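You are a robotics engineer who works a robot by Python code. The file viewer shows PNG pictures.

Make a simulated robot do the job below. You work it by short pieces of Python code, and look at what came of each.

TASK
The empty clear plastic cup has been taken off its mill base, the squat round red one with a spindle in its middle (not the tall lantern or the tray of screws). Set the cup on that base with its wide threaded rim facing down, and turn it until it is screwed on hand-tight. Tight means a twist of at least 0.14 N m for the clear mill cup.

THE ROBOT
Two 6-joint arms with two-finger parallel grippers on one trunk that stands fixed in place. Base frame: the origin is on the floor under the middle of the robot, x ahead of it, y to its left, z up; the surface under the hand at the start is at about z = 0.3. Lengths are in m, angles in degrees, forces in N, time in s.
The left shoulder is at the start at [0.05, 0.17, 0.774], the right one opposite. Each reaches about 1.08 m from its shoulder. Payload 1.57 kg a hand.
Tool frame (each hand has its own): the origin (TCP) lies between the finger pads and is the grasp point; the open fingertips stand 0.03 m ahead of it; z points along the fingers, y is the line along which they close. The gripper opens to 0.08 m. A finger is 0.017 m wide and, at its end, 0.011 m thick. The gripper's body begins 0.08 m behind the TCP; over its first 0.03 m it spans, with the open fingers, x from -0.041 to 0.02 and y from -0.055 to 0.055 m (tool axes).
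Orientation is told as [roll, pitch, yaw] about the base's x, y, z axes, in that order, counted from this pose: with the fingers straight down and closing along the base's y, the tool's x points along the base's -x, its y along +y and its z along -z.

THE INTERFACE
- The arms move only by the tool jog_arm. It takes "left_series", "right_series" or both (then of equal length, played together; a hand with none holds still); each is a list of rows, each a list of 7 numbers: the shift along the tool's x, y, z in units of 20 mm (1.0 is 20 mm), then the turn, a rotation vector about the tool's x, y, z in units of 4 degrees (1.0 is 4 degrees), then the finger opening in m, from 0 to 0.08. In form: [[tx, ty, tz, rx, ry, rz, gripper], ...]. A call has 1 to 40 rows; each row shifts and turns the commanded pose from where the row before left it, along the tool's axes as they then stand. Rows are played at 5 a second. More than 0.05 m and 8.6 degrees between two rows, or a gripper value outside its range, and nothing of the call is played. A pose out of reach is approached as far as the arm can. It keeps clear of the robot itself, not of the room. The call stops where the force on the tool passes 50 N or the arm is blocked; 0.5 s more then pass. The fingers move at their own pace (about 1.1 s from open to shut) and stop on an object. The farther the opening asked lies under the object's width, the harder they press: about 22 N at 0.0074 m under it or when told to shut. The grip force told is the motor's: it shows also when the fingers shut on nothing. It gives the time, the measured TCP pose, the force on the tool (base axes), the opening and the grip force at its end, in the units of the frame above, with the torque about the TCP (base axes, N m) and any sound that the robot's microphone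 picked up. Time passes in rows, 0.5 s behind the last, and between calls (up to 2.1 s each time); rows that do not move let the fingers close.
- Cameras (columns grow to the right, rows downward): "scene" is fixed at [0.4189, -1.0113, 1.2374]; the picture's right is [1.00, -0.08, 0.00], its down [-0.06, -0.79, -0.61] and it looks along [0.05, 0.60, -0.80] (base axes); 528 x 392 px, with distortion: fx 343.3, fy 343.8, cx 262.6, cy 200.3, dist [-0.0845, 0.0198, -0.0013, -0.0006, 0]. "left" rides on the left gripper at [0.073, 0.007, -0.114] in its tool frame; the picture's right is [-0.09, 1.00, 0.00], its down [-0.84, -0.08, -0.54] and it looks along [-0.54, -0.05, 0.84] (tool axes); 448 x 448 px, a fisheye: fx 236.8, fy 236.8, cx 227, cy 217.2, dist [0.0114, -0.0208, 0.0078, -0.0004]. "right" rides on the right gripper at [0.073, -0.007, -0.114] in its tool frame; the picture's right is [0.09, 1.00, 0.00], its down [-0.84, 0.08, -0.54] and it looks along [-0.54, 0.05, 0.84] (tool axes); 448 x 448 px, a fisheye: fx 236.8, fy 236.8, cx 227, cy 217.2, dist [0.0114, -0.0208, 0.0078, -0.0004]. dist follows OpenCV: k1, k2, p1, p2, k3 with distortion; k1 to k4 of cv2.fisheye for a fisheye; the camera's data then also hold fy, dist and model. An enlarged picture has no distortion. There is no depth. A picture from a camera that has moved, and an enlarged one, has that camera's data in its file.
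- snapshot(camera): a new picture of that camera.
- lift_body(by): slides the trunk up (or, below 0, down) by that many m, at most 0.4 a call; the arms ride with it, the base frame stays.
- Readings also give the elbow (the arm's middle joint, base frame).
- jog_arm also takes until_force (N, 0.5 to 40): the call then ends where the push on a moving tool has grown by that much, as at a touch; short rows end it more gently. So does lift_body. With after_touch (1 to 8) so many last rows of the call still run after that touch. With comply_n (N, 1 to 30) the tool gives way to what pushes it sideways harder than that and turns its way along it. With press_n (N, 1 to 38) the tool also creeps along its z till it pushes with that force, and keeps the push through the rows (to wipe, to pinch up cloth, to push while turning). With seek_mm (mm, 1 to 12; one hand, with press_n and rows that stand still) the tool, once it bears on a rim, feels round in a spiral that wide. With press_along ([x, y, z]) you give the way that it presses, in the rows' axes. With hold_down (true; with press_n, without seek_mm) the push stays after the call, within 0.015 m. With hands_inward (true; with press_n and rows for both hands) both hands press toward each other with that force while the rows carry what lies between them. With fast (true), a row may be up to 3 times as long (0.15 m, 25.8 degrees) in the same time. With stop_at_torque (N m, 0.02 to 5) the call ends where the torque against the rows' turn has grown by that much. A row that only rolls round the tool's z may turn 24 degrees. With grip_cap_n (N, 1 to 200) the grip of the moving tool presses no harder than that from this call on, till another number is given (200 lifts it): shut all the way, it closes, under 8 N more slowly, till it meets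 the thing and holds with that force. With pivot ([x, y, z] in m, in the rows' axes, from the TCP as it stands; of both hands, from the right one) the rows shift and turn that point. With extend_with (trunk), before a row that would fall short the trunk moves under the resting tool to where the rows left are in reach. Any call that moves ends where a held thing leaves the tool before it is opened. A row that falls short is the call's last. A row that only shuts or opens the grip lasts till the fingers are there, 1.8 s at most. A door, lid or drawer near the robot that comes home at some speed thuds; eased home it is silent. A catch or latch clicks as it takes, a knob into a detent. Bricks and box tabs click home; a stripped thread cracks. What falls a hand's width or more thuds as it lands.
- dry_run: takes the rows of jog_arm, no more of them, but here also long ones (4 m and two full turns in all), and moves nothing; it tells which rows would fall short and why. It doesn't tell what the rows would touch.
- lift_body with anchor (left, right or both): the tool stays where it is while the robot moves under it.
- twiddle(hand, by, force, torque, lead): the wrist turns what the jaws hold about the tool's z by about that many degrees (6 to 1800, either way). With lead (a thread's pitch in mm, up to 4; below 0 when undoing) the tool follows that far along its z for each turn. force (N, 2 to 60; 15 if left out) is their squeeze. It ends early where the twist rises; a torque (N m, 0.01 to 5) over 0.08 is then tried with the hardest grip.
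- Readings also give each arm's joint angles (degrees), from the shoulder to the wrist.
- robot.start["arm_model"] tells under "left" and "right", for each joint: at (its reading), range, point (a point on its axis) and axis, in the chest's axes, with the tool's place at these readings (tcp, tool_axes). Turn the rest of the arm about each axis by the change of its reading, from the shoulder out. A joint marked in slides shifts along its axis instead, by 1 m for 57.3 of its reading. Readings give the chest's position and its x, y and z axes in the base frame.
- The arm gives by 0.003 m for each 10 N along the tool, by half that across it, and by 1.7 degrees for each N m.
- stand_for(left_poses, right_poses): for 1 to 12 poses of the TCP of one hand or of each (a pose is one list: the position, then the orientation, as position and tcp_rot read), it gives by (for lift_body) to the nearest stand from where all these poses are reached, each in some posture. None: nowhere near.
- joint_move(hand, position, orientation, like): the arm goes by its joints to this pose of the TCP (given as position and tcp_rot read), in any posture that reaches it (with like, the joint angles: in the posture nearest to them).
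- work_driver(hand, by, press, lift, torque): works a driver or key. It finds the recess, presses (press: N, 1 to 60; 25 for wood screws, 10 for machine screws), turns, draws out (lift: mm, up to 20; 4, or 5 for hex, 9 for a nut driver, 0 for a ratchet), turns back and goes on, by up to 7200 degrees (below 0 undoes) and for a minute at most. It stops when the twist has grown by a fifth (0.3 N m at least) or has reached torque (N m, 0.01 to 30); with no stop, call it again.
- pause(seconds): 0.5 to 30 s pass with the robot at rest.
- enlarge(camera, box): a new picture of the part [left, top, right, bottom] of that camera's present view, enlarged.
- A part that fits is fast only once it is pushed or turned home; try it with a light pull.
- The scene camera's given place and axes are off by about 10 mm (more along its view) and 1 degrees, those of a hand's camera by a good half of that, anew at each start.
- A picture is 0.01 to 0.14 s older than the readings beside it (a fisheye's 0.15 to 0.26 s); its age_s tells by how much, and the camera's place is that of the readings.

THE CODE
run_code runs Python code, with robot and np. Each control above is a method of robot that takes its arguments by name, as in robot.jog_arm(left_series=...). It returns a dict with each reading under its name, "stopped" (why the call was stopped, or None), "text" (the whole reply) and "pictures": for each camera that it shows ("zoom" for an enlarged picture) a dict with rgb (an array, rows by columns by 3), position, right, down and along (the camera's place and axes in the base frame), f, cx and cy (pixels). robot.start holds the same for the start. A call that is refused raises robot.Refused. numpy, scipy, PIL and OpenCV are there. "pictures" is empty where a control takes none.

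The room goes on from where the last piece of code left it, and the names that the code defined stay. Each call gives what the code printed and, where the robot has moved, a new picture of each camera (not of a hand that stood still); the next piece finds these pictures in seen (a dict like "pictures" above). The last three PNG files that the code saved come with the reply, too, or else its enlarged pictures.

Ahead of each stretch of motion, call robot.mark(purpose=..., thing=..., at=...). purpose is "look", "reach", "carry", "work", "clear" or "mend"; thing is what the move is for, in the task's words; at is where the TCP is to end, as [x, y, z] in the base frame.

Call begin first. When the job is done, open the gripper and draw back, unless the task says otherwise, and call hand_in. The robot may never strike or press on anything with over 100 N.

Request:
begin()

```text
The code runs in /workdir/runs/start0.
time: 0.0
left_position: [0.7925, 0.1693, 0.5526]
left_tcp_rot: [-0.1, 0.0, 0.0]
left_wrist_force: [-0.9, 0.4, 0.8]
left_ft_torque: [-0.02, 0.02, 0.0]
left_opening: 0.0802
left_grip_force: 0.1
left_joint angles: [0.0, 0.0, 8.9, 10.7, 0.0, -90.0, 0.0]
left_elbow: [0.6912, 0.1713, 0.7737]
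right_position: [0.2043, -0.6359, 0.5521]
right_tcp_rot: [0.0, 0.1, 0.0]
right_wrist_force: [0.8, 0.2, -0.8]
right_ft_torque: [-0.01, 0.01, 0.0]
right_opening: 0.0802
right_grip_force: 0.0
right_joint angles: [71.6, 0.0, 3.2, 2.0, 0.0, -90.0, -71.6]
right_elbow: [0.1731, -0.5419, 0.7707]
trunk travel left (down, up): [-0.279, 0.691]
chest position: [0.0008, -0.0, 0.7739]
chest axes: [[1.0, 0.0002, -0.0002], [-0.0002, 1.0, 0.0006], [0.0002, -0.0006, 1.0]]
at 0 s; pictures: scene, right, left
```

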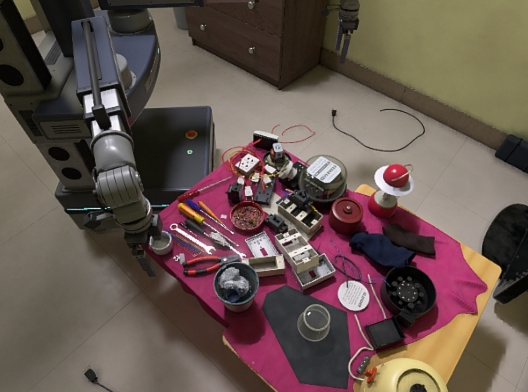

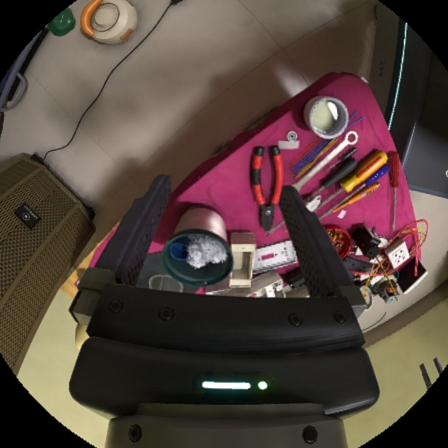

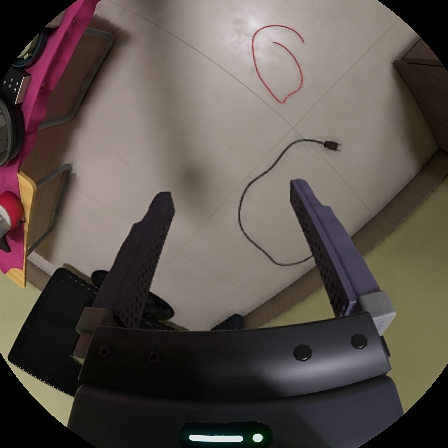

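```python
import json
from PIL import Image
print(robot.start.keys())
for k,v in robot.start['pictures'].items():
    print(k,{a:b for a,b in v.items() if a!='rgb'})
print(json.dumps(robot.start['arm_model'],default=str))
Z={}
for n,b in dict(cup=[280,290,350,360],base=[312,180,382,250],mid=[250,150,450,380]).items():
    r=robot.enlarge(camera='scene',box=b)
    Z[n]=r['pictures']['zoom']
    print(n,{a:b for a,b in Z[n].items() if a!='rgb'},Z[n]['rgb'].shape)
    Image.fromarray(Z[n]['rgb']).save(n+'.png')
```

```text
dict_keys(['stopped', 'text', 'time', 'left_position', 'left_tcp_rot', 'left_wrist_force', 'left_ft_torque', 'left_opening', 'left_grip_force', 'left_joint angles', 'left_elbow', 'right_position', 'right_tcp_rot', 'right_wrist_force', 'right_ft_torque', 'right_opening', 'right_grip_force', 'right_joint angles', 'right_elbow', 'trunk travel left (down, up)', 'chest position', 'chest axes', 'pictures', 'arm_model'])
scene {'position': array([ 0.4189, -1.0113,  1.2374]), 'right': array([ 0.9969, -0.0786,  0.    ]), 'down': array([-0.0625, -0.7927, -0.6064]), 'along': array([ 0.0477,  0.6045, -0.7952]), 'f': 343.3, 'cx': 262.6, 'cy': 200.3, 'fy': 343.8, 'dist': array([-0.0845,  0.0198, -0.0013, -0.0006,  0.    ]), 'model': 'radial', 'age_s': 0.04}
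right {'position': array([ 0.1326, -0.643 ,  0.6659]), 'right': array([-0.0922,  0.9957,  0.0014]), 'down': array([0.8369, 0.0767, 0.5418]), 'along': array([ 0.5395,  0.0511, -0.8405]), 'f': 236.8, 'cx': 227.0, 'cy': 217.2, 'fy': 236.8, 'dist': array([ 0.0114, -0.0208,  0.0078, -0.0004]), 'model': 'fisheye', 'age_s': 0.239}
left {'position': array([0.7195, 0.1781, 0.6665]), 'right': array([0.0933, 0.9957, 0.001 ]), 'down': array([ 0.8363, -0.0789,  0.5426]), 'along': array([ 0.5403, -0.0497, -0.84  ]), 'f': 236.8, 'cx': 227.0, 'cy': 217.2, 'fy': 236.8, 'dist': array([ 0.0114, -0.0208,  0.0078, -0.0004]), 'model': 'fisheye', 'age_s': 0.178}
{"left": {"at": [0.0, 0.0, 8.89, 10.74, 0.0, -90.01, 0.0], "range": [[-107.0, 107.0], [0.0, 0.0], [0.0, 14.0], [0.0, 14.0], [-164.0, 164.0], [-115.0, 115.0], [-172.0, 172.0]], "point": [[0.0499, 0.1704, -0.1094], [0.0499, 0.1705, 0.0006], [0.485, 0.1705, 0.0007], [0.6924, 0.1705, 0.0007], [0.6924, 0.1705, 0.0007], [0.7924, 0.1705, 0.0007], [0.7924, 0.1705, -0.0643]], "axis": [[-0.0002, 0.0006, 1.0], [0.0, 0.0, 0.0], [1.0, 0.0, 0.0002], [1.0, 0.0, 0.0002], [-1.0, 0.0, -0.0002], [0.0, -1.0, 0.0006], [-0.0001, 0.0006, 1.0]], "slides": [false, false, true, true, false, false, false], "tcp": [0.7925, 0.1704, -0.2193], "tool_axes": [[-1.0, 0.0, -0.0001], [0.0, 1.0, -0.0006], [0.0001, -0.0006, -1.0]]}, "right": {"at": [71.62, 0.0, 3.22, 2.01, 0.0, -90.0, -71.62], "range": [[-107.0, 107.0], [0.0, 0.0], [0.0, 14.0], [0.0, 14.0], [-164.0, 164.0], [-115.0, 115.0], [-172.0, 172.0]], "point": [[0.0499, -0.1696, -0.1092], [0.0499, -0.1695, 0.0008], [0.1559, -0.4886, 0.001], [0.1733, -0.5409, 0.0011], [0.1733, -0.5409, 0.0011], [0.2048, -0.6358, 0.0011], [0.2048, -0.6359, -0.0639]], "axis": [[0.0002, -0.0006, -1.0], [0.0, 0.0, 0.0], [0.3153, -0.949,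 0.0007], [0.3153, -0.949, 0.0007], [0.3153, -0.949, 0.0007], [-0.949, -0.3153, 0.0001], [0.0001, -0.0006, -1.0]], "slides": [false, false, true, true, false, false, false], "tcp": [0.2048, -0.636, -0.2189], "tool_axes": [[-1.0, 0.0, -0.0001], [0.0, 1.0, -0.0006], [0.0001, -0.0006, -1.0]]}}
cup {'position': array([ 0.4189, -1.0113,  1.2374]), 'right': array([ 0.9969, -0.0786,  0.    ]), 'down': array([-0.0625, -0.7927, -0.6064]), 'along': array([ 0.0477,  0.6045, -0.7952]), 'f': 1836.1, 'cx': -22.8, 'cy': -482.5, 'age_s': 0.04} (393, 528, 3)
base {'position': array([ 0.4189, -1.0113,  1.2374]), 'right': array([ 0.9969, -0.0786,  0.    ]), 'down': array([-0.0625, -0.7927, -0.6064]), 'along': array([ 0.0477,  0.6045, -0.7952]), 'f': 1904.7, 'cx': -209.1, 'cy': 113.4, 'age_s': 0.04} (393, 528, 3)
mid {'position': array([ 0.4189, -1.0113,  1.2374]), 'right': array([ 0.9969, -0.0786,  0.    ]), 'down': array([-0.0625, -0.7927, -0.6064]), 'along': array([ 0.0477,  0.6045, -0.7952]), 'f': 561.6, 'cx': 113.4, 'cy': 84.0, 'age_s': 0.04} (393, 528, 3)
at 0 s; pictures: cup.png, base.png, mid.png
```

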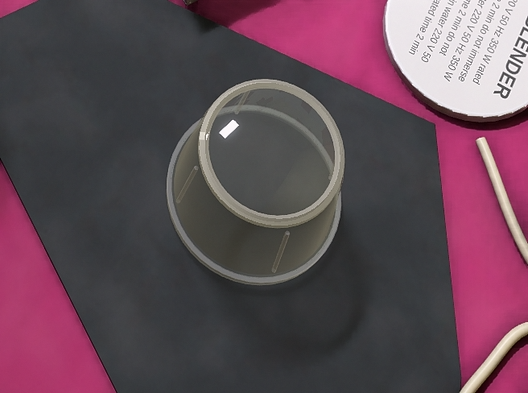

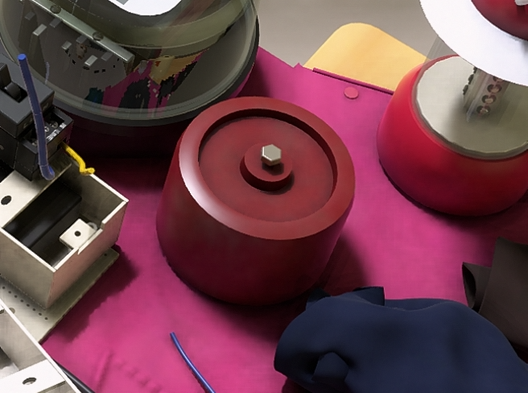

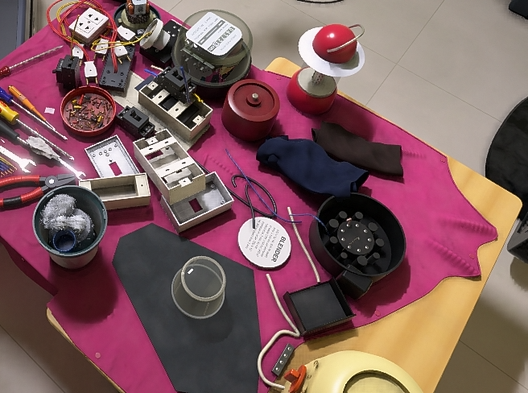

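```python
import cv2
def ray(c,u,v):
    if 'model' in c and c['model']=='fisheye':
        K=np.array([[c['f'],0,c['cx']],[0,c['fy'],c['cy']],[0,0,1]])
        p=cv2.fisheye.undistortPoints(np.array([[[u,v]]],float),K,np.array(c['dist'],float))[0,0]
    elif 'dist' in c:
        K=np.array([[c['f'],0,c['cx']],[0,c['fy'],c['cy']],[0,0,1]])
        p=cv2.undistortPoints(np.array([[[u,v]]],float),K,np.array(c['dist'],float))[0,0]
    else:
        p=[(u-c['cx'])/c['f'],(v-c['cy'])/c['f']]
    d=p[0]*np.array(c['right'])+p[1]*np.array(c['down'])+np.array(c['along'])
    return np.array(c['position']),d/np.linalg.norm(d)
def onz(c,u,v,z):
    o,d=ray(c,u,v); return o+d*(z-o[2])/d[2]
def proj(c,P):
    P=np.atleast_2d(P)-np.array(c['position'])
    q=np.stack([P@np.array(c['right']),P@np.array(c['down']),P@np.array(c['along'])],1)
    K=np.array([[c['f'],0,c['cx']],[0,c.get('fy',c['f']),c['cy']],[0,0,1]])
    if c.get('model')=='fisheye':
        return cv2.fisheye.projectPoints(q[None],np.zeros(3),np.zeros(3),K,np.array(c['dist'],float))[0][0]
    return cv2.projectPoints(q,np.zeros(3),np.zeros(3),K,np.array(c.get('dist',np.zeros(5)),float))[0][:,0]
def tri(a,b):
    (o1,d1),(o2,d2)=a,b
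    t=np.linalg.lstsq(np.stack([d1,-d2],1),o2-o1,rcond=None)[0]
    p1=o1+t[0]*d1;p2=o2+t[1]*d2
    return (p1+p2)/2,np.linalg.norm(p1-p2)
for n,b in dict(cup=[288,298,338,348],base=[325,190,370,240]).items():
    r=robot.enlarge(camera='scene',box=b)
    Z[n]=r['pictures']['zoom']
    print(n,{a:b for a,b in Z[n].items() if a in('f','cx','cy')},Z[n]['rgb'].shape)
    Image.fromarray(Z[n]['rgb']).resize((1056,786),Image.LANCZOS).save(n+'.png')
r=robot.enlarge(camera='right',box=[120,190,320,320]);Z['r0']=r['pictures']['zoom']
Image.fromarray(Z['r0']['rgb']).resize((896,896),Image.LANCZOS).save('r0.png')
print(Z['r0']['rgb'].shape)
S=robot.start['pictures']['scene'];R0=robot.start['pictures']['right']
print(onz(S,314,326,.3),onz(S,345,222,.3))
for a,b in [((160,240),(326,115)),((219,279),None)]:
    if b: print(tri(ray(S,*a),ray(R0,*b)))
print(tri(ray(S,190,272),ray(R0,258,151)))
```

```text
cup {'f': 2574.8, 'cx': -121.3, 'cy': -738.0} (393, 528, 3)
base {'f': 2673.9, 'cx': -402.5, 'cy': 80.2} (393, 528, 3)
(448, 448, 3)
[ 0.58062441 -0.73714968  0.3       ] [ 0.73866222 -0.40962439  0.3       ]
(array([ 0.16049059, -0.50579283,  0.39185847]), np.float64(0.03282588248050775))
(array([ 0.23736911, -0.57656717,  0.32952041]), np.float64(0.026871444179508826))
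at 0 s; pictures: cup.png, base.png, r0.png
```

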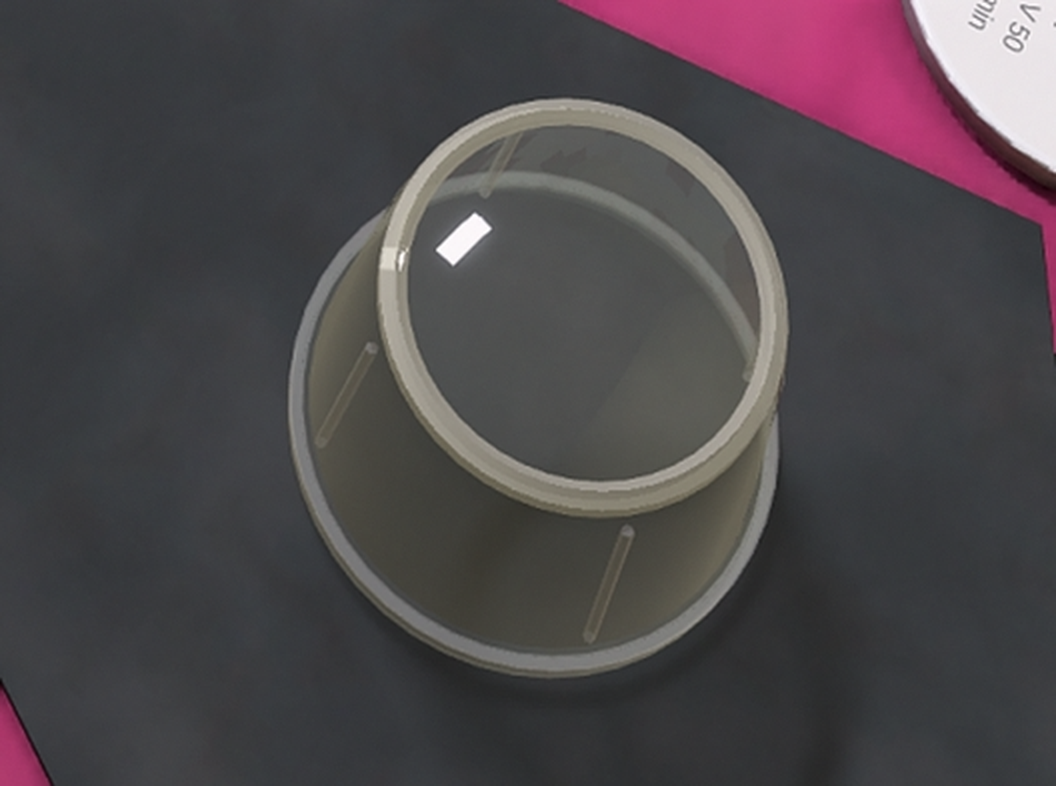

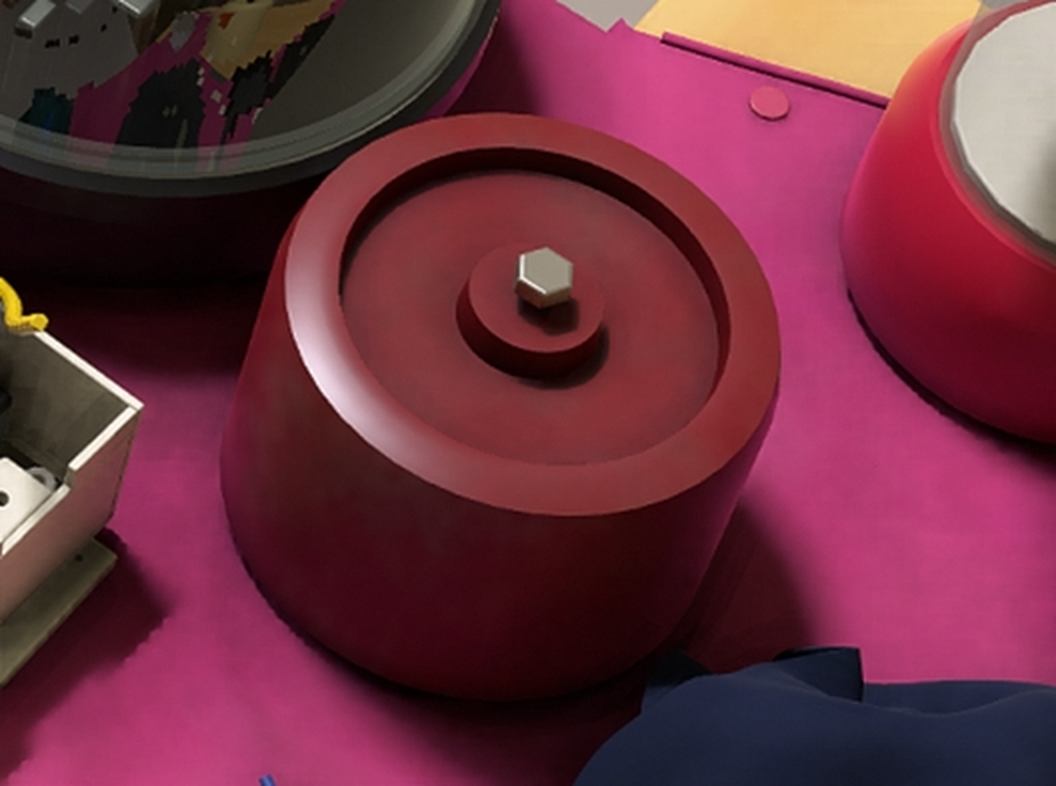

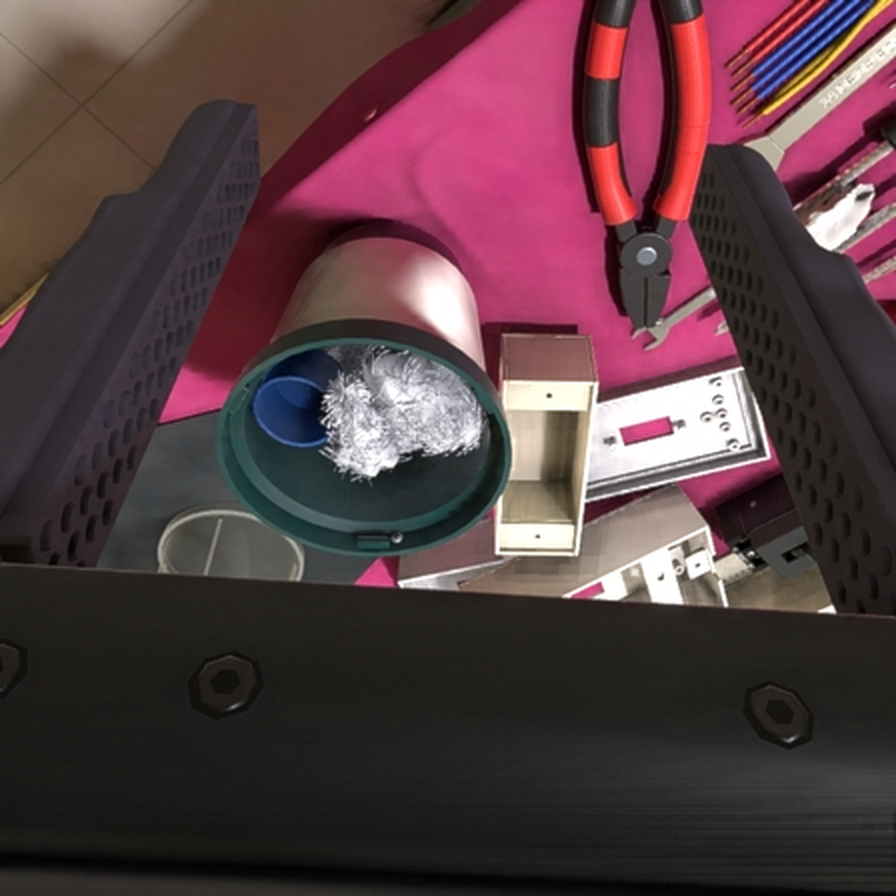

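```python
def fitc(c,pts,z,s=1):
    P=np.array([onz(c,(u+.5)/s-.5,(v+.5)/s-.5,z)[:2] for u,v in pts])
    A=np.c_[2*P,np.ones(len(P))];b=(P**2).sum(1)
    x=np.linalg.lstsq(A,b,rcond=None)[0];r=np.sqrt(x[2]+x[0]**2+x[1]**2)
    return x[:2].round(4),round(2*r,4),(np.linalg.norm(P-x[:2],axis=1)-r).std().round(5)
cupb=[(289,400),(300,320),(340,245),(300,490),(350,580),(450,655),(550,678),(650,657),(740,580),(779,460)]
cupt=[(378,270),(400,190),(470,122),(565,98),(680,132),(765,230),(788,330),(765,425),(690,490),(595,508),(480,468),(405,378)]
baset=[(285,265),(310,195),(400,128),(500,113),(620,135),(730,220),(779,350),(745,445),(660,502),(570,516),(450,490),(340,410),(295,330)]
basei=[(340,285),(365,205),(430,160),(510,147),(610,168),(700,240),(731,340),(700,415),(630,457),(560,465),(470,445),(380,380)]
baseb=[(221,480),(240,560),(300,635),(400,685),(500,700),(600,682),(670,635)]
for z in (.28,.3,.32): print('cupb',z,fitc(Z['cup'],cupb,z,2),'baseb',fitc(Z['base'],baseb,z,2))
for z in (.35,.36,.37,.38,.39): print('cupt',z,fitc(Z['cup'],cupt,z,2))
for z in (.35,.36,.37,.38,.39): print('baset',z,fitc(Z['base'],baset,z,2),fitc(Z['base'],basei,z,2))
for n,b in dict(a=[130,200,280,320]).items():
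    r=robot.enlarge(camera='scene',box=b)
    Z[n]=r['pictures']['zoom']
    Image.fromarray(Z[n]['rgb']).resize((1056,786),Image.LANCZOS).save(n+'.png')
r=robot.enlarge(camera='right',box=[200,80,420,300]);Z['r1']=r['pictures']['zoom']
Image.fromarray(Z['r1']['rgb']).resize((896,896),Image.LANCZOS).save('r1.png')
r=robot.enlarge(camera='scene',box=[290,140,450,280]);Z['b']=r['pictures']['zoom']
Image.fromarray(Z['b']['rgb']).resize((1056,786),Image.LANCZOS).save('b.png')
```

```text
cupb 0.28 (array([ 0.583 , -0.7281]), np.float64(0.09), np.float64(0.00034)) baseb (array([ 0.7406, -0.3949]), np.float64(0.1041), np.float64(0.00051))
cupb 0.3 (array([ 0.5796, -0.7341]), np.float64(0.0881), np.float64(0.00034)) baseb (array([ 0.7339, -0.4078]), np.float64(0.102), np.float64(0.0005))
cupb 0.32 (array([ 0.5761, -0.74  ]), np.float64(0.0863), np.float64(0.00033)) baseb (array([ 0.7271, -0.4207]), np.float64(0.0998), np.float64(0.00049))
cupt 0.35 (array([ 0.5833, -0.7295]), np.float64(0.0701), np.float64(0.00033))
cupt 0.36 (array([ 0.5815, -0.7327]), np.float64(0.0693), np.float64(0.00033))
cupt 0.37 (array([ 0.5796, -0.7359]), np.float64(0.0685), np.float64(0.00032))
cupt 0.38 (array([ 0.5778, -0.739 ]), np.float64(0.0677), np.float64(0.00032))
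cupt 0.39 (array([ 0.5759, -0.7422]), np.float64(0.067), np.float64(0.00032))
baset 0.35 (array([ 0.7416, -0.3958]), np.float64(0.1008), np.float64(0.00056)) (array([ 0.7426, -0.3945]), np.float64(0.0799), np.float64(0.0003))
baset 0.36 (array([ 0.738 , -0.4027]), np.float64(0.0996), np.float64(0.00055)) (array([ 0.7389, -0.4014]), np.float64(0.079), np.float64(0.0003))
baset 0.37 (array([ 0.7343, -0.4096]), np.float64(0.0985), np.float64(0.00055)) (array([ 0.7353, -0.4084]), np.float64(0.0781), np.float64(0.00029))
baset 0.38 (array([ 0.7307, -0.4166]), np.float64(0.0974), np.float64(0.00054)) (array([ 0.7316, -0.4153]), np.float64(0.0772), np.float64(0.00029))
baset 0.39 (array([ 0.7271, -0.4235]), np.float64(0.0962), np.float64(0.00054)) (array([ 0.728 , -0.4223]), np.float64(0.0763), np.float64(0.00029))
at 0 s; pictures: a.png, r1.png, b.png
```

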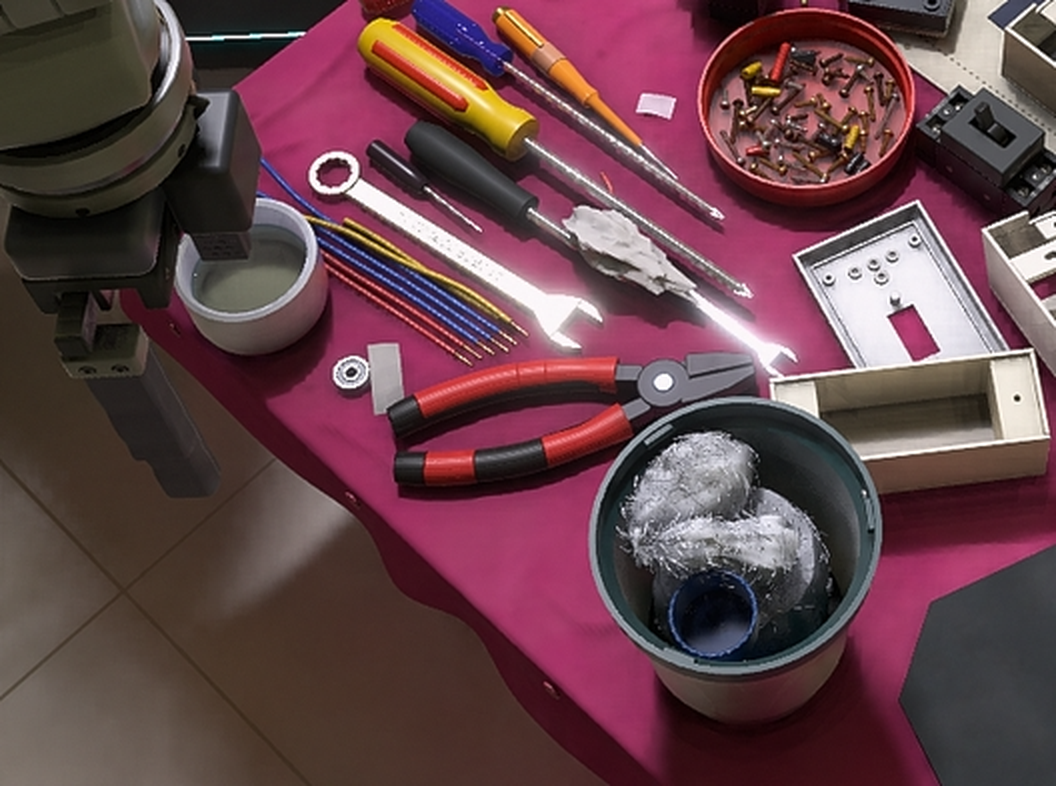

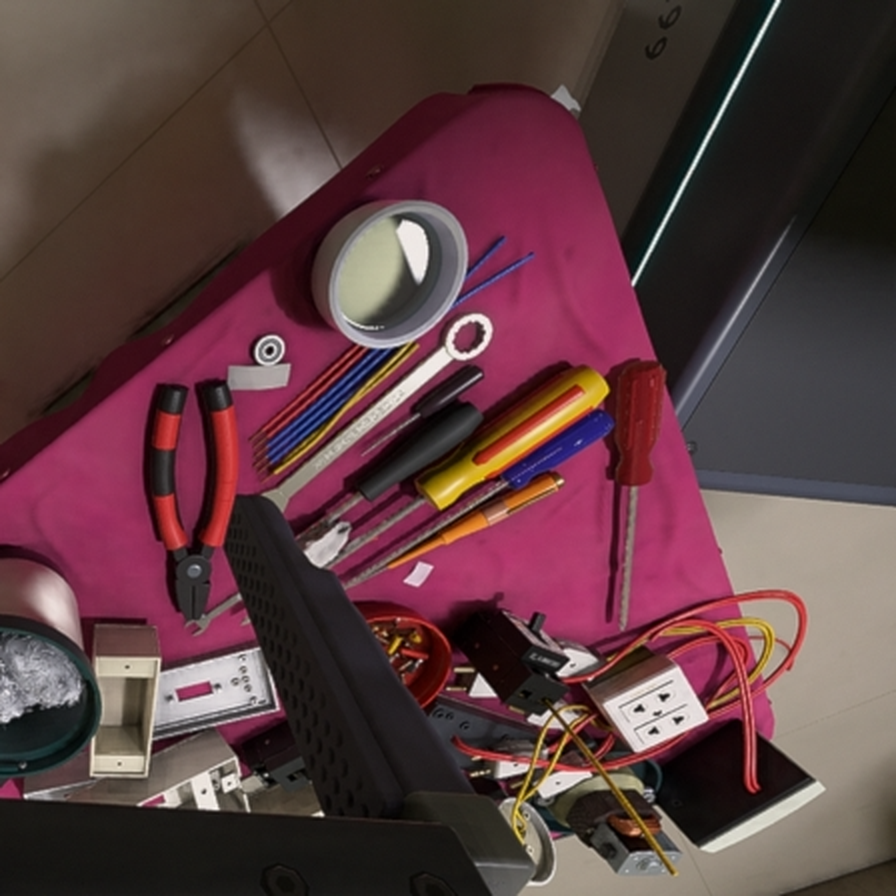

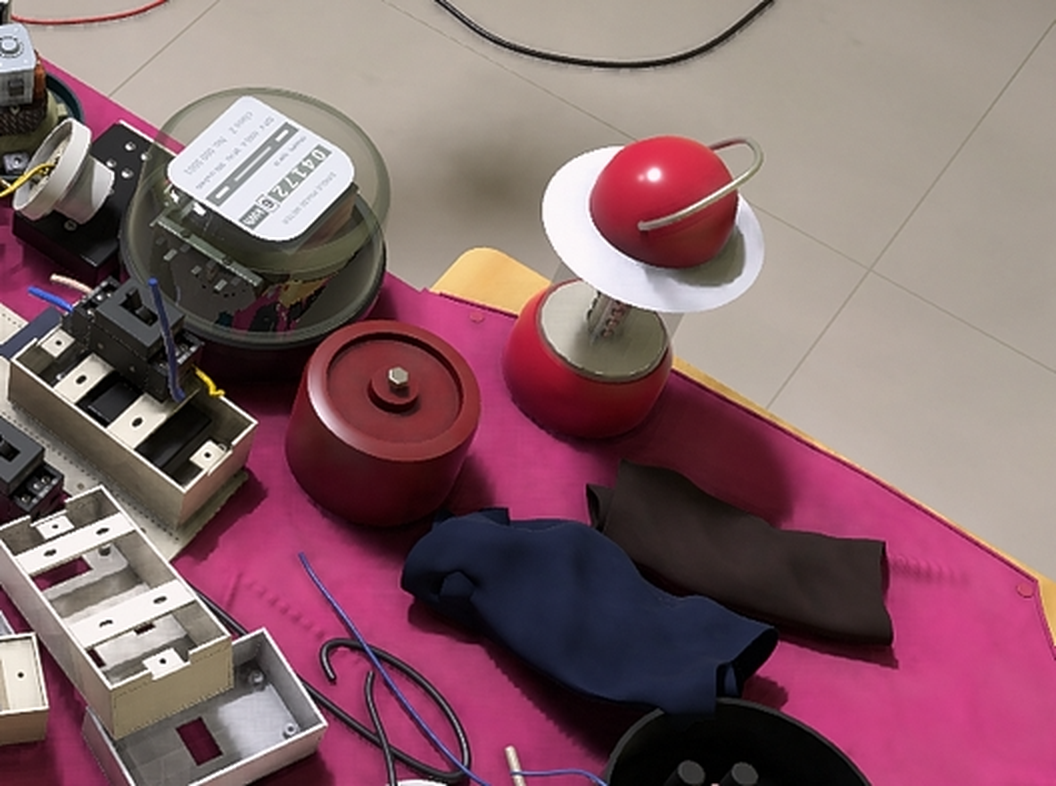

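```python
def R2(c,u,v,s=2): return ray(c,(u+.5)/s-.5,(v+.5)/s-.5)
def Z2(c,u,v,z,s=2): return onz(c,(u+.5)/s-.5,(v+.5)/s-.5,z)
cor=[(('a',663,382),('r1',194,572)),(('a',351,372),('r1',268,349)),(('a',335,173),('r1',469,337)),(('a',656,105),('r1',418,574)),(('a',352,497),('r1',168,341)),(('a',174,328),('r1',374,172)),(('a',1018,398),('r0',538,537)),(('a',552,688),('r0',371,113)),(('a',865,494),('r0',397,538))]
for a,b in cor:
    p,e=tri(R2(Z[a[0]],*a[1:]),R2(Z[b[0]],*b[1:]));print(p.round(4),round(e,4), Z2(Z[a[0]],*a[1:],.3).round(4),Z2(Z[b[0]],*b[1:],.3).round(4))
print('lantern base',fitc(Z['b'],[(503,365),(520,405),(560,433),(600,437),(645,420),(670,385)],.3,2))
for z in (.42,.44,.46,.48,.5):
    print(z,'shade',fitc(Z['b'],[(542,205),(570,160),(610,147),(765,245),(745,295),(690,311),(620,300),(560,255)],z,2),'ball',Z2(Z['b'],664,200,z).round(3),'handle',Z2(Z['b'],755,145,z).round(3))
print('meter',fitc(Z['b'],[(125,270),(200,345),(260,352),(330,340),(385,270)],.33,2))
for z in (.38,.4,.42): print(Z2(Z['b'],265,170,z))
print('can',fitc(Z['a'],[(590,535),(630,440),(735,397),(850,440),(882,530),(830,645),(730,680),(630,635)],.44,2))
from scipy.spatial.transform import Rotation as Rot
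T0=np.diag([-1.,1,-1])
def toolR(rpy): return Rot.from_euler('xyz',rpy,degrees=True).as_matrix()@T0
def rows_to(p0,rpy0,p1,rpy1,n,g,ease=False):
    Ra,Rb=toolR(rpy0),toolR(rpy1)
    rv=Rot.from_matrix(Ra.T@Rb).as_rotvec()
    s=np.linspace(0,1,n+1)
    if ease: s=0.5*s+0.5*(3*s**2-2*s**3)
    out=[]
    for i in range(n):
        Ri=Ra@Rot.from_rotvec(rv*s[i]).as_matrix()
        d=Ri.T@(np.array(p1)-np.array(p0))*(s[i+1]-s[i])
        out.append([*(d/.02),*(np.degrees(rv*(s[i+1]-s[i]))/4),g])
    return [[float(x) for x in r] for r in out]
p0=robot.start['right_position'];o0=robot.start['right_tcp_rot']
print(robot.dry_run(right_series=rows_to(p0,o0,[.58,-.734,.55],[0,0,0],12,.08))['text'])
print(robot.dry_run(right_series=rows_to(p0,o0,[.58,-.734,.38],[0,0,0],12,.08))['text'])
```

```text
[ 0.3415 -0.543   0.3286] 0.0233 [ 0.3426 -0.5154  0.3   ] [ 0.3519 -0.5466  0.3   ]
[ 0.2018 -0.5365  0.348 ] 0.0235 [ 0.1948 -0.4984  0.3   ] [ 0.2051 -0.5329  0.3   ]
[ 0.1872 -0.4271  0.3349] 0.0324 [ 0.1785 -0.3845  0.3   ] [ 0.1888 -0.425   0.3   ]
[ 0.3418 -0.3798  0.3064] 0.0328 [ 0.3409 -0.3554  0.3   ] [ 0.3396 -0.3953  0.3   ]
[ 0.204  -0.5873  0.3359] 0.0164 [ 0.2    -0.5628  0.3   ] [ 0.206  -0.5886  0.3   ]
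[ 0.1279 -0.5211  0.3739] 0.0214 [ 0.108  -0.4679  0.3   ] [ 0.1198 -0.5025  0.3   ]
[ 0.5018 -0.5716  0.3452] 0.0218 [ 0.5095 -0.537   0.3   ] [ 0.5442 -0.5732  0.3   ]
[ 0.2909 -0.6696  0.313 ] 0.013 [ 0.293  -0.6593  0.3   ] [ 0.2919 -0.6756  0.3   ]
[ 0.4288 -0.6424  0.4145] 0.0192 [ 0.4343 -0.5798  0.3   ] [ 0.5523 -0.6537  0.3   ]
lantern base (array([ 0.8797, -0.3571]), np.float64(0.1008), np.float64(0.0018))
0.42 shade (array([ 0.8911, -0.3426]), np.float64(0.1257), np.float64(0.00067)) ball [ 0.903 -0.324  0.42 ] handle [ 0.971 -0.285  0.42 ]
0.44 shade (array([ 0.8795, -0.3589]), np.float64(0.1226), np.float64(0.00065)) ball [ 0.891 -0.341  0.44 ] handle [ 0.958 -0.303  0.44 ]
0.46 shade (array([ 0.868 , -0.3753]), np.float64(0.1196), np.float64(0.00064)) ball [ 0.88  -0.357  0.46 ] handle [ 0.944 -0.321  0.46 ]
0.48 shade (array([ 0.8564, -0.3917]), np.float64(0.1165), np.float64(0.00062)) ball [ 0.868 -0.374  0.48 ] handle [ 0.931 -0.339  0.48 ]
0.5 shade (array([ 0.8449, -0.408 ]), np.float64(0.1134), np.float64(0.00061)) ball [ 0.856 -0.391  0.5  ] handle [ 0.917 -0.356  0.5  ]
meter (array([ 0.6835, -0.2677]), np.float64(0.1666), np.float64(0.00136))
[ 0.68919683 -0.24658402  0.38      ]
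[ 0.68289179 -0.26442204  0.4       ]
[ 0.67658676 -0.28226006  0.42      ]
can (array([ 0.3817, -0.6558]), np.float64(0.1147), np.float64(0.00096))
every row is in reach
right hand would fall short: row 1, 2, 3, 4, 5, 6, 7, 8, 9, 10, 11, 12 (row 1: the arm can't take that pose from this posture; short by 0.033 m and 0.0 degrees; no clear posture reaches the last pose from here; with extend_with the robot looks for a place from which the rows are in reach)
at 0 s; pictures: scene
```

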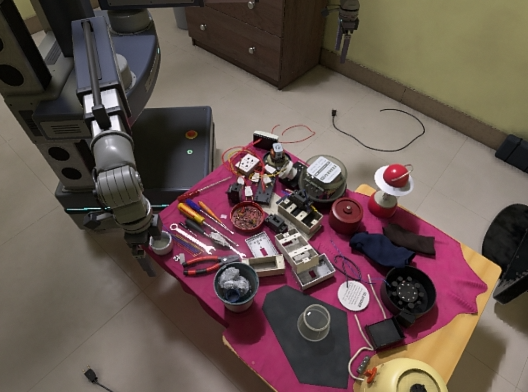

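```python
LOG=[]
def st(r):
    global cur
    cur=r;LOG.append(r)
    print(r['stopped'],'t',r['time'],'p',r['right_position'],'rot',r['right_tcp_rot'],'F',r['right_wrist_force'],'T',r['right_ft_torque'],'open',r['right_opening'],'grip',r['right_grip_force'],'q',r['right_joint angles'])
    return r
robot.mark(purpose='reach',thing='clear plastic mill cup',at=[.58,-.752,.378])
r=st(robot.jog_arm(right_series=rows_to(p0,o0,[.58,-.752,.552],[0,0,60],12,.08,True)))
print(r['text'])
V={}
def grab(name,cam,box,s=2):
    z=robot.enlarge(camera=cam,box=box)['pictures']['zoom'];z['tcp']=np.array(cur['right_position']);z['rpy']=np.array(cur['right_tcp_rot'])
    Z[name]=z;h,w=z['rgb'].shape[:2]
    Image.fromarray(z['rgb']).resize((w*s,h*s),Image.LANCZOS).save(name+'.png');return z
V['h1']=robot.snapshot(camera='right')['pictures']['right']
c=proj(V['h1'],[.58,-.752,.34])[0];print(c)
grab('c1','right',[int(c[0]-60),int(c[1]-60),int(c[0]+60),int(c[1]+60)])
grab('w1','right',[100,60,360,320]);
```

```text
None t 3.0 p [0.5812, -0.7541, 0.5522] rot [0.0, -0.3, 59.9] F [0.7, 0.0, -0.9] T [0.02, -0.01, 0.0] open 0.0802 grip 0.1 q [47.8, 0.0, 11.7, 10.6, 0.3, -90.0, -107.7]
time: 3.0
left_position: [0.7929, 0.169, 0.5522]
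left_tcp_rot: [0.0, 0.1, 0.0]
left_wrist_force: [-0.8, 0.6, 0.1]
left_ft_torque: [-0.01, -0.02, -0.01]
left_opening: 0.0802
left_grip_force: 0.1
left_joint angles: [0.0, 0.0, 8.9, 10.7, 0.0, -90.0, 0.0]
left_elbow: [0.6912, 0.1713, 0.7737]
right_position: [0.5812, -0.7541, 0.5522]
right_tcp_rot: [0.0, -0.3, 59.9]
right_wrist_force: [0.7, 0.0, -0.9]
right_ft_torque: [0.02, -0.01, 0.0]
right_opening: 0.0802
right_grip_force: 0.1
right_joint angles: [47.8, 0.0, 11.7, 10.6, 0.3, -90.0, -107.7]
right_elbow: [0.5124, -0.6792, 0.7755]
right joints allow a turn about the tool's z of: [280.0, -60.0]
trunk travel left (down, up): [-0.279, 0.691]
chest position: [0.0012, -0.0001, 0.7739]
chest axes: [[1.0, 0.0, -0.0007], [0.0, 1.0, 0.0008], [0.0007, -0.0008, 1.0]]
[228.58478469 134.00554979]
at 3 s; pictures: scene, right, c1.png, w1.png
```

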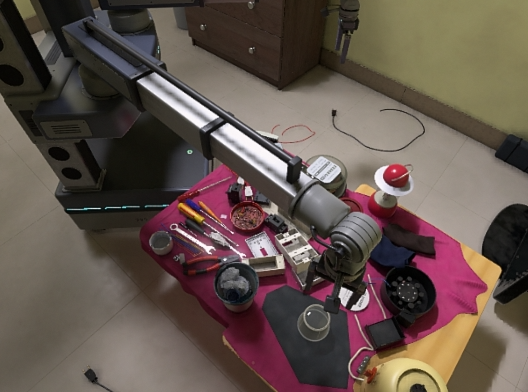

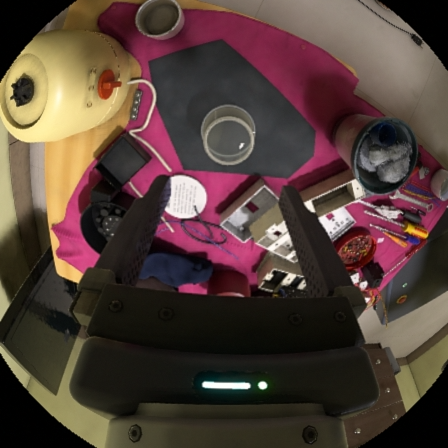

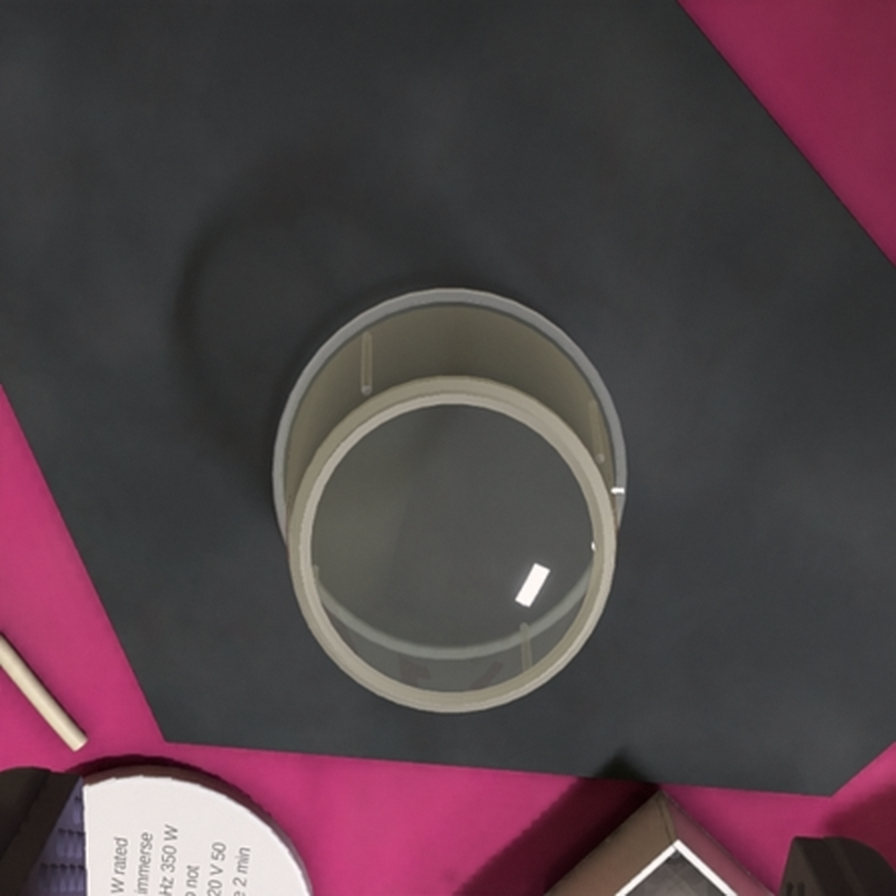

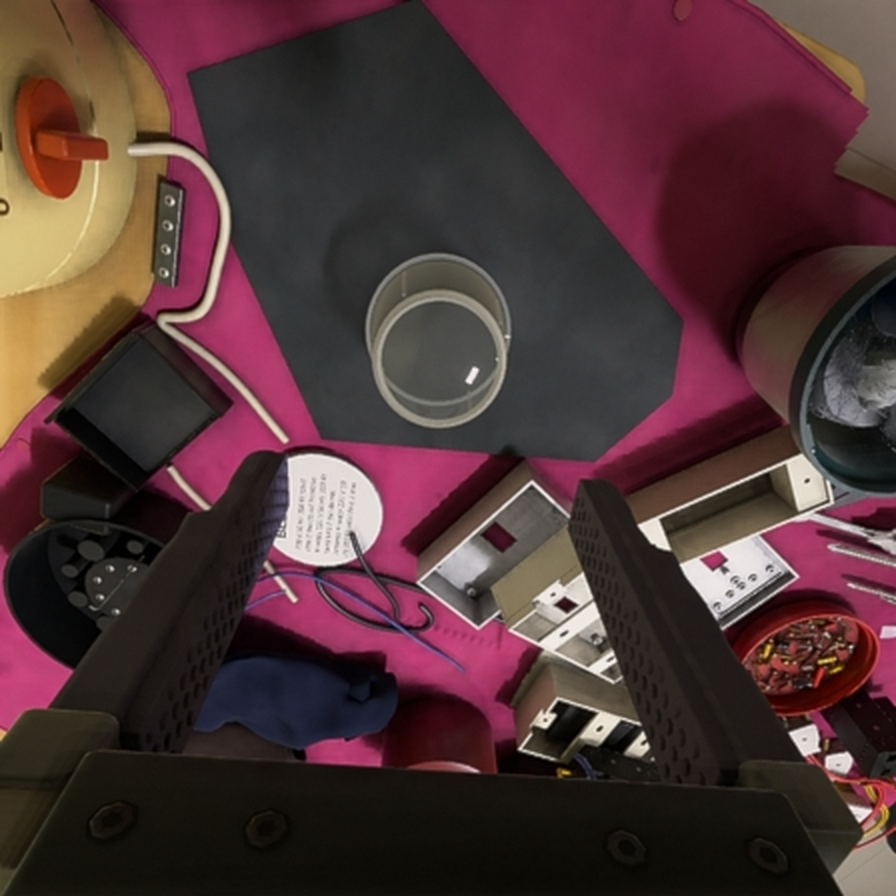

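```python
grab('s2','scene',[250,275,400,390])
grab('w2','right',[250,120,440,290])
grab('w3','right',[120,20,330,200]);
cb=[(273,470),(290,395),(350,318),(445,289),(540,313),(605,385),(627,470)]
ct=[(288,545),(310,460),(370,398),(450,376),(540,400),(598,470),(616,548),(590,635),(530,692),(450,712),(370,690),(310,628)]
for z in (.3,.31,.32):print(z,fitc(Z['c1'],cb,z,2),fitc(Z['cup'],cupb,z,2))
for z in (.36,.37,.38,.39):print(z,fitc(Z['c1'],ct,z,2),fitc(Z['cup'],cupt,z,2))
```

```text
0.3 (array([ 0.5821, -0.7474]), np.float64(0.0838), np.float64(0.00019)) (array([ 0.5796, -0.7341]), np.float64(0.0881), np.float64(0.00034))
0.31 (array([ 0.5813, -0.7494]), np.float64(0.0815), np.float64(0.00018)) (array([ 0.5779, -0.737 ]), np.float64(0.0872), np.float64(0.00033))
0.32 (array([ 0.5804, -0.7514]), np.float64(0.0792), np.float64(0.00018)) (array([ 0.5761, -0.74  ]), np.float64(0.0863), np.float64(0.00033))
0.36 (array([ 0.5821, -0.747 ]), np.float64(0.0667), np.float64(0.00014)) (array([ 0.5815, -0.7327]), np.float64(0.0693), np.float64(0.00033))
0.37 (array([ 0.5811, -0.7494]), np.float64(0.0645), np.float64(0.00014)) (array([ 0.5796, -0.7359]), np.float64(0.0685), np.float64(0.00032))
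0.38 (array([ 0.5801, -0.7518]), np.float64(0.0624), np.float64(0.00013)) (array([ 0.5778, -0.739 ]), np.float64(0.0677), np.float64(0.00032))
0.39 (array([ 0.579 , -0.7542]), np.float64(0.0602), np.float64(0.00013)) (array([ 0.5759, -0.7422]), np.float64(0.067), np.float64(0.00032))
at 3 s; pictures: s2.png, w2.png, w3.png
```

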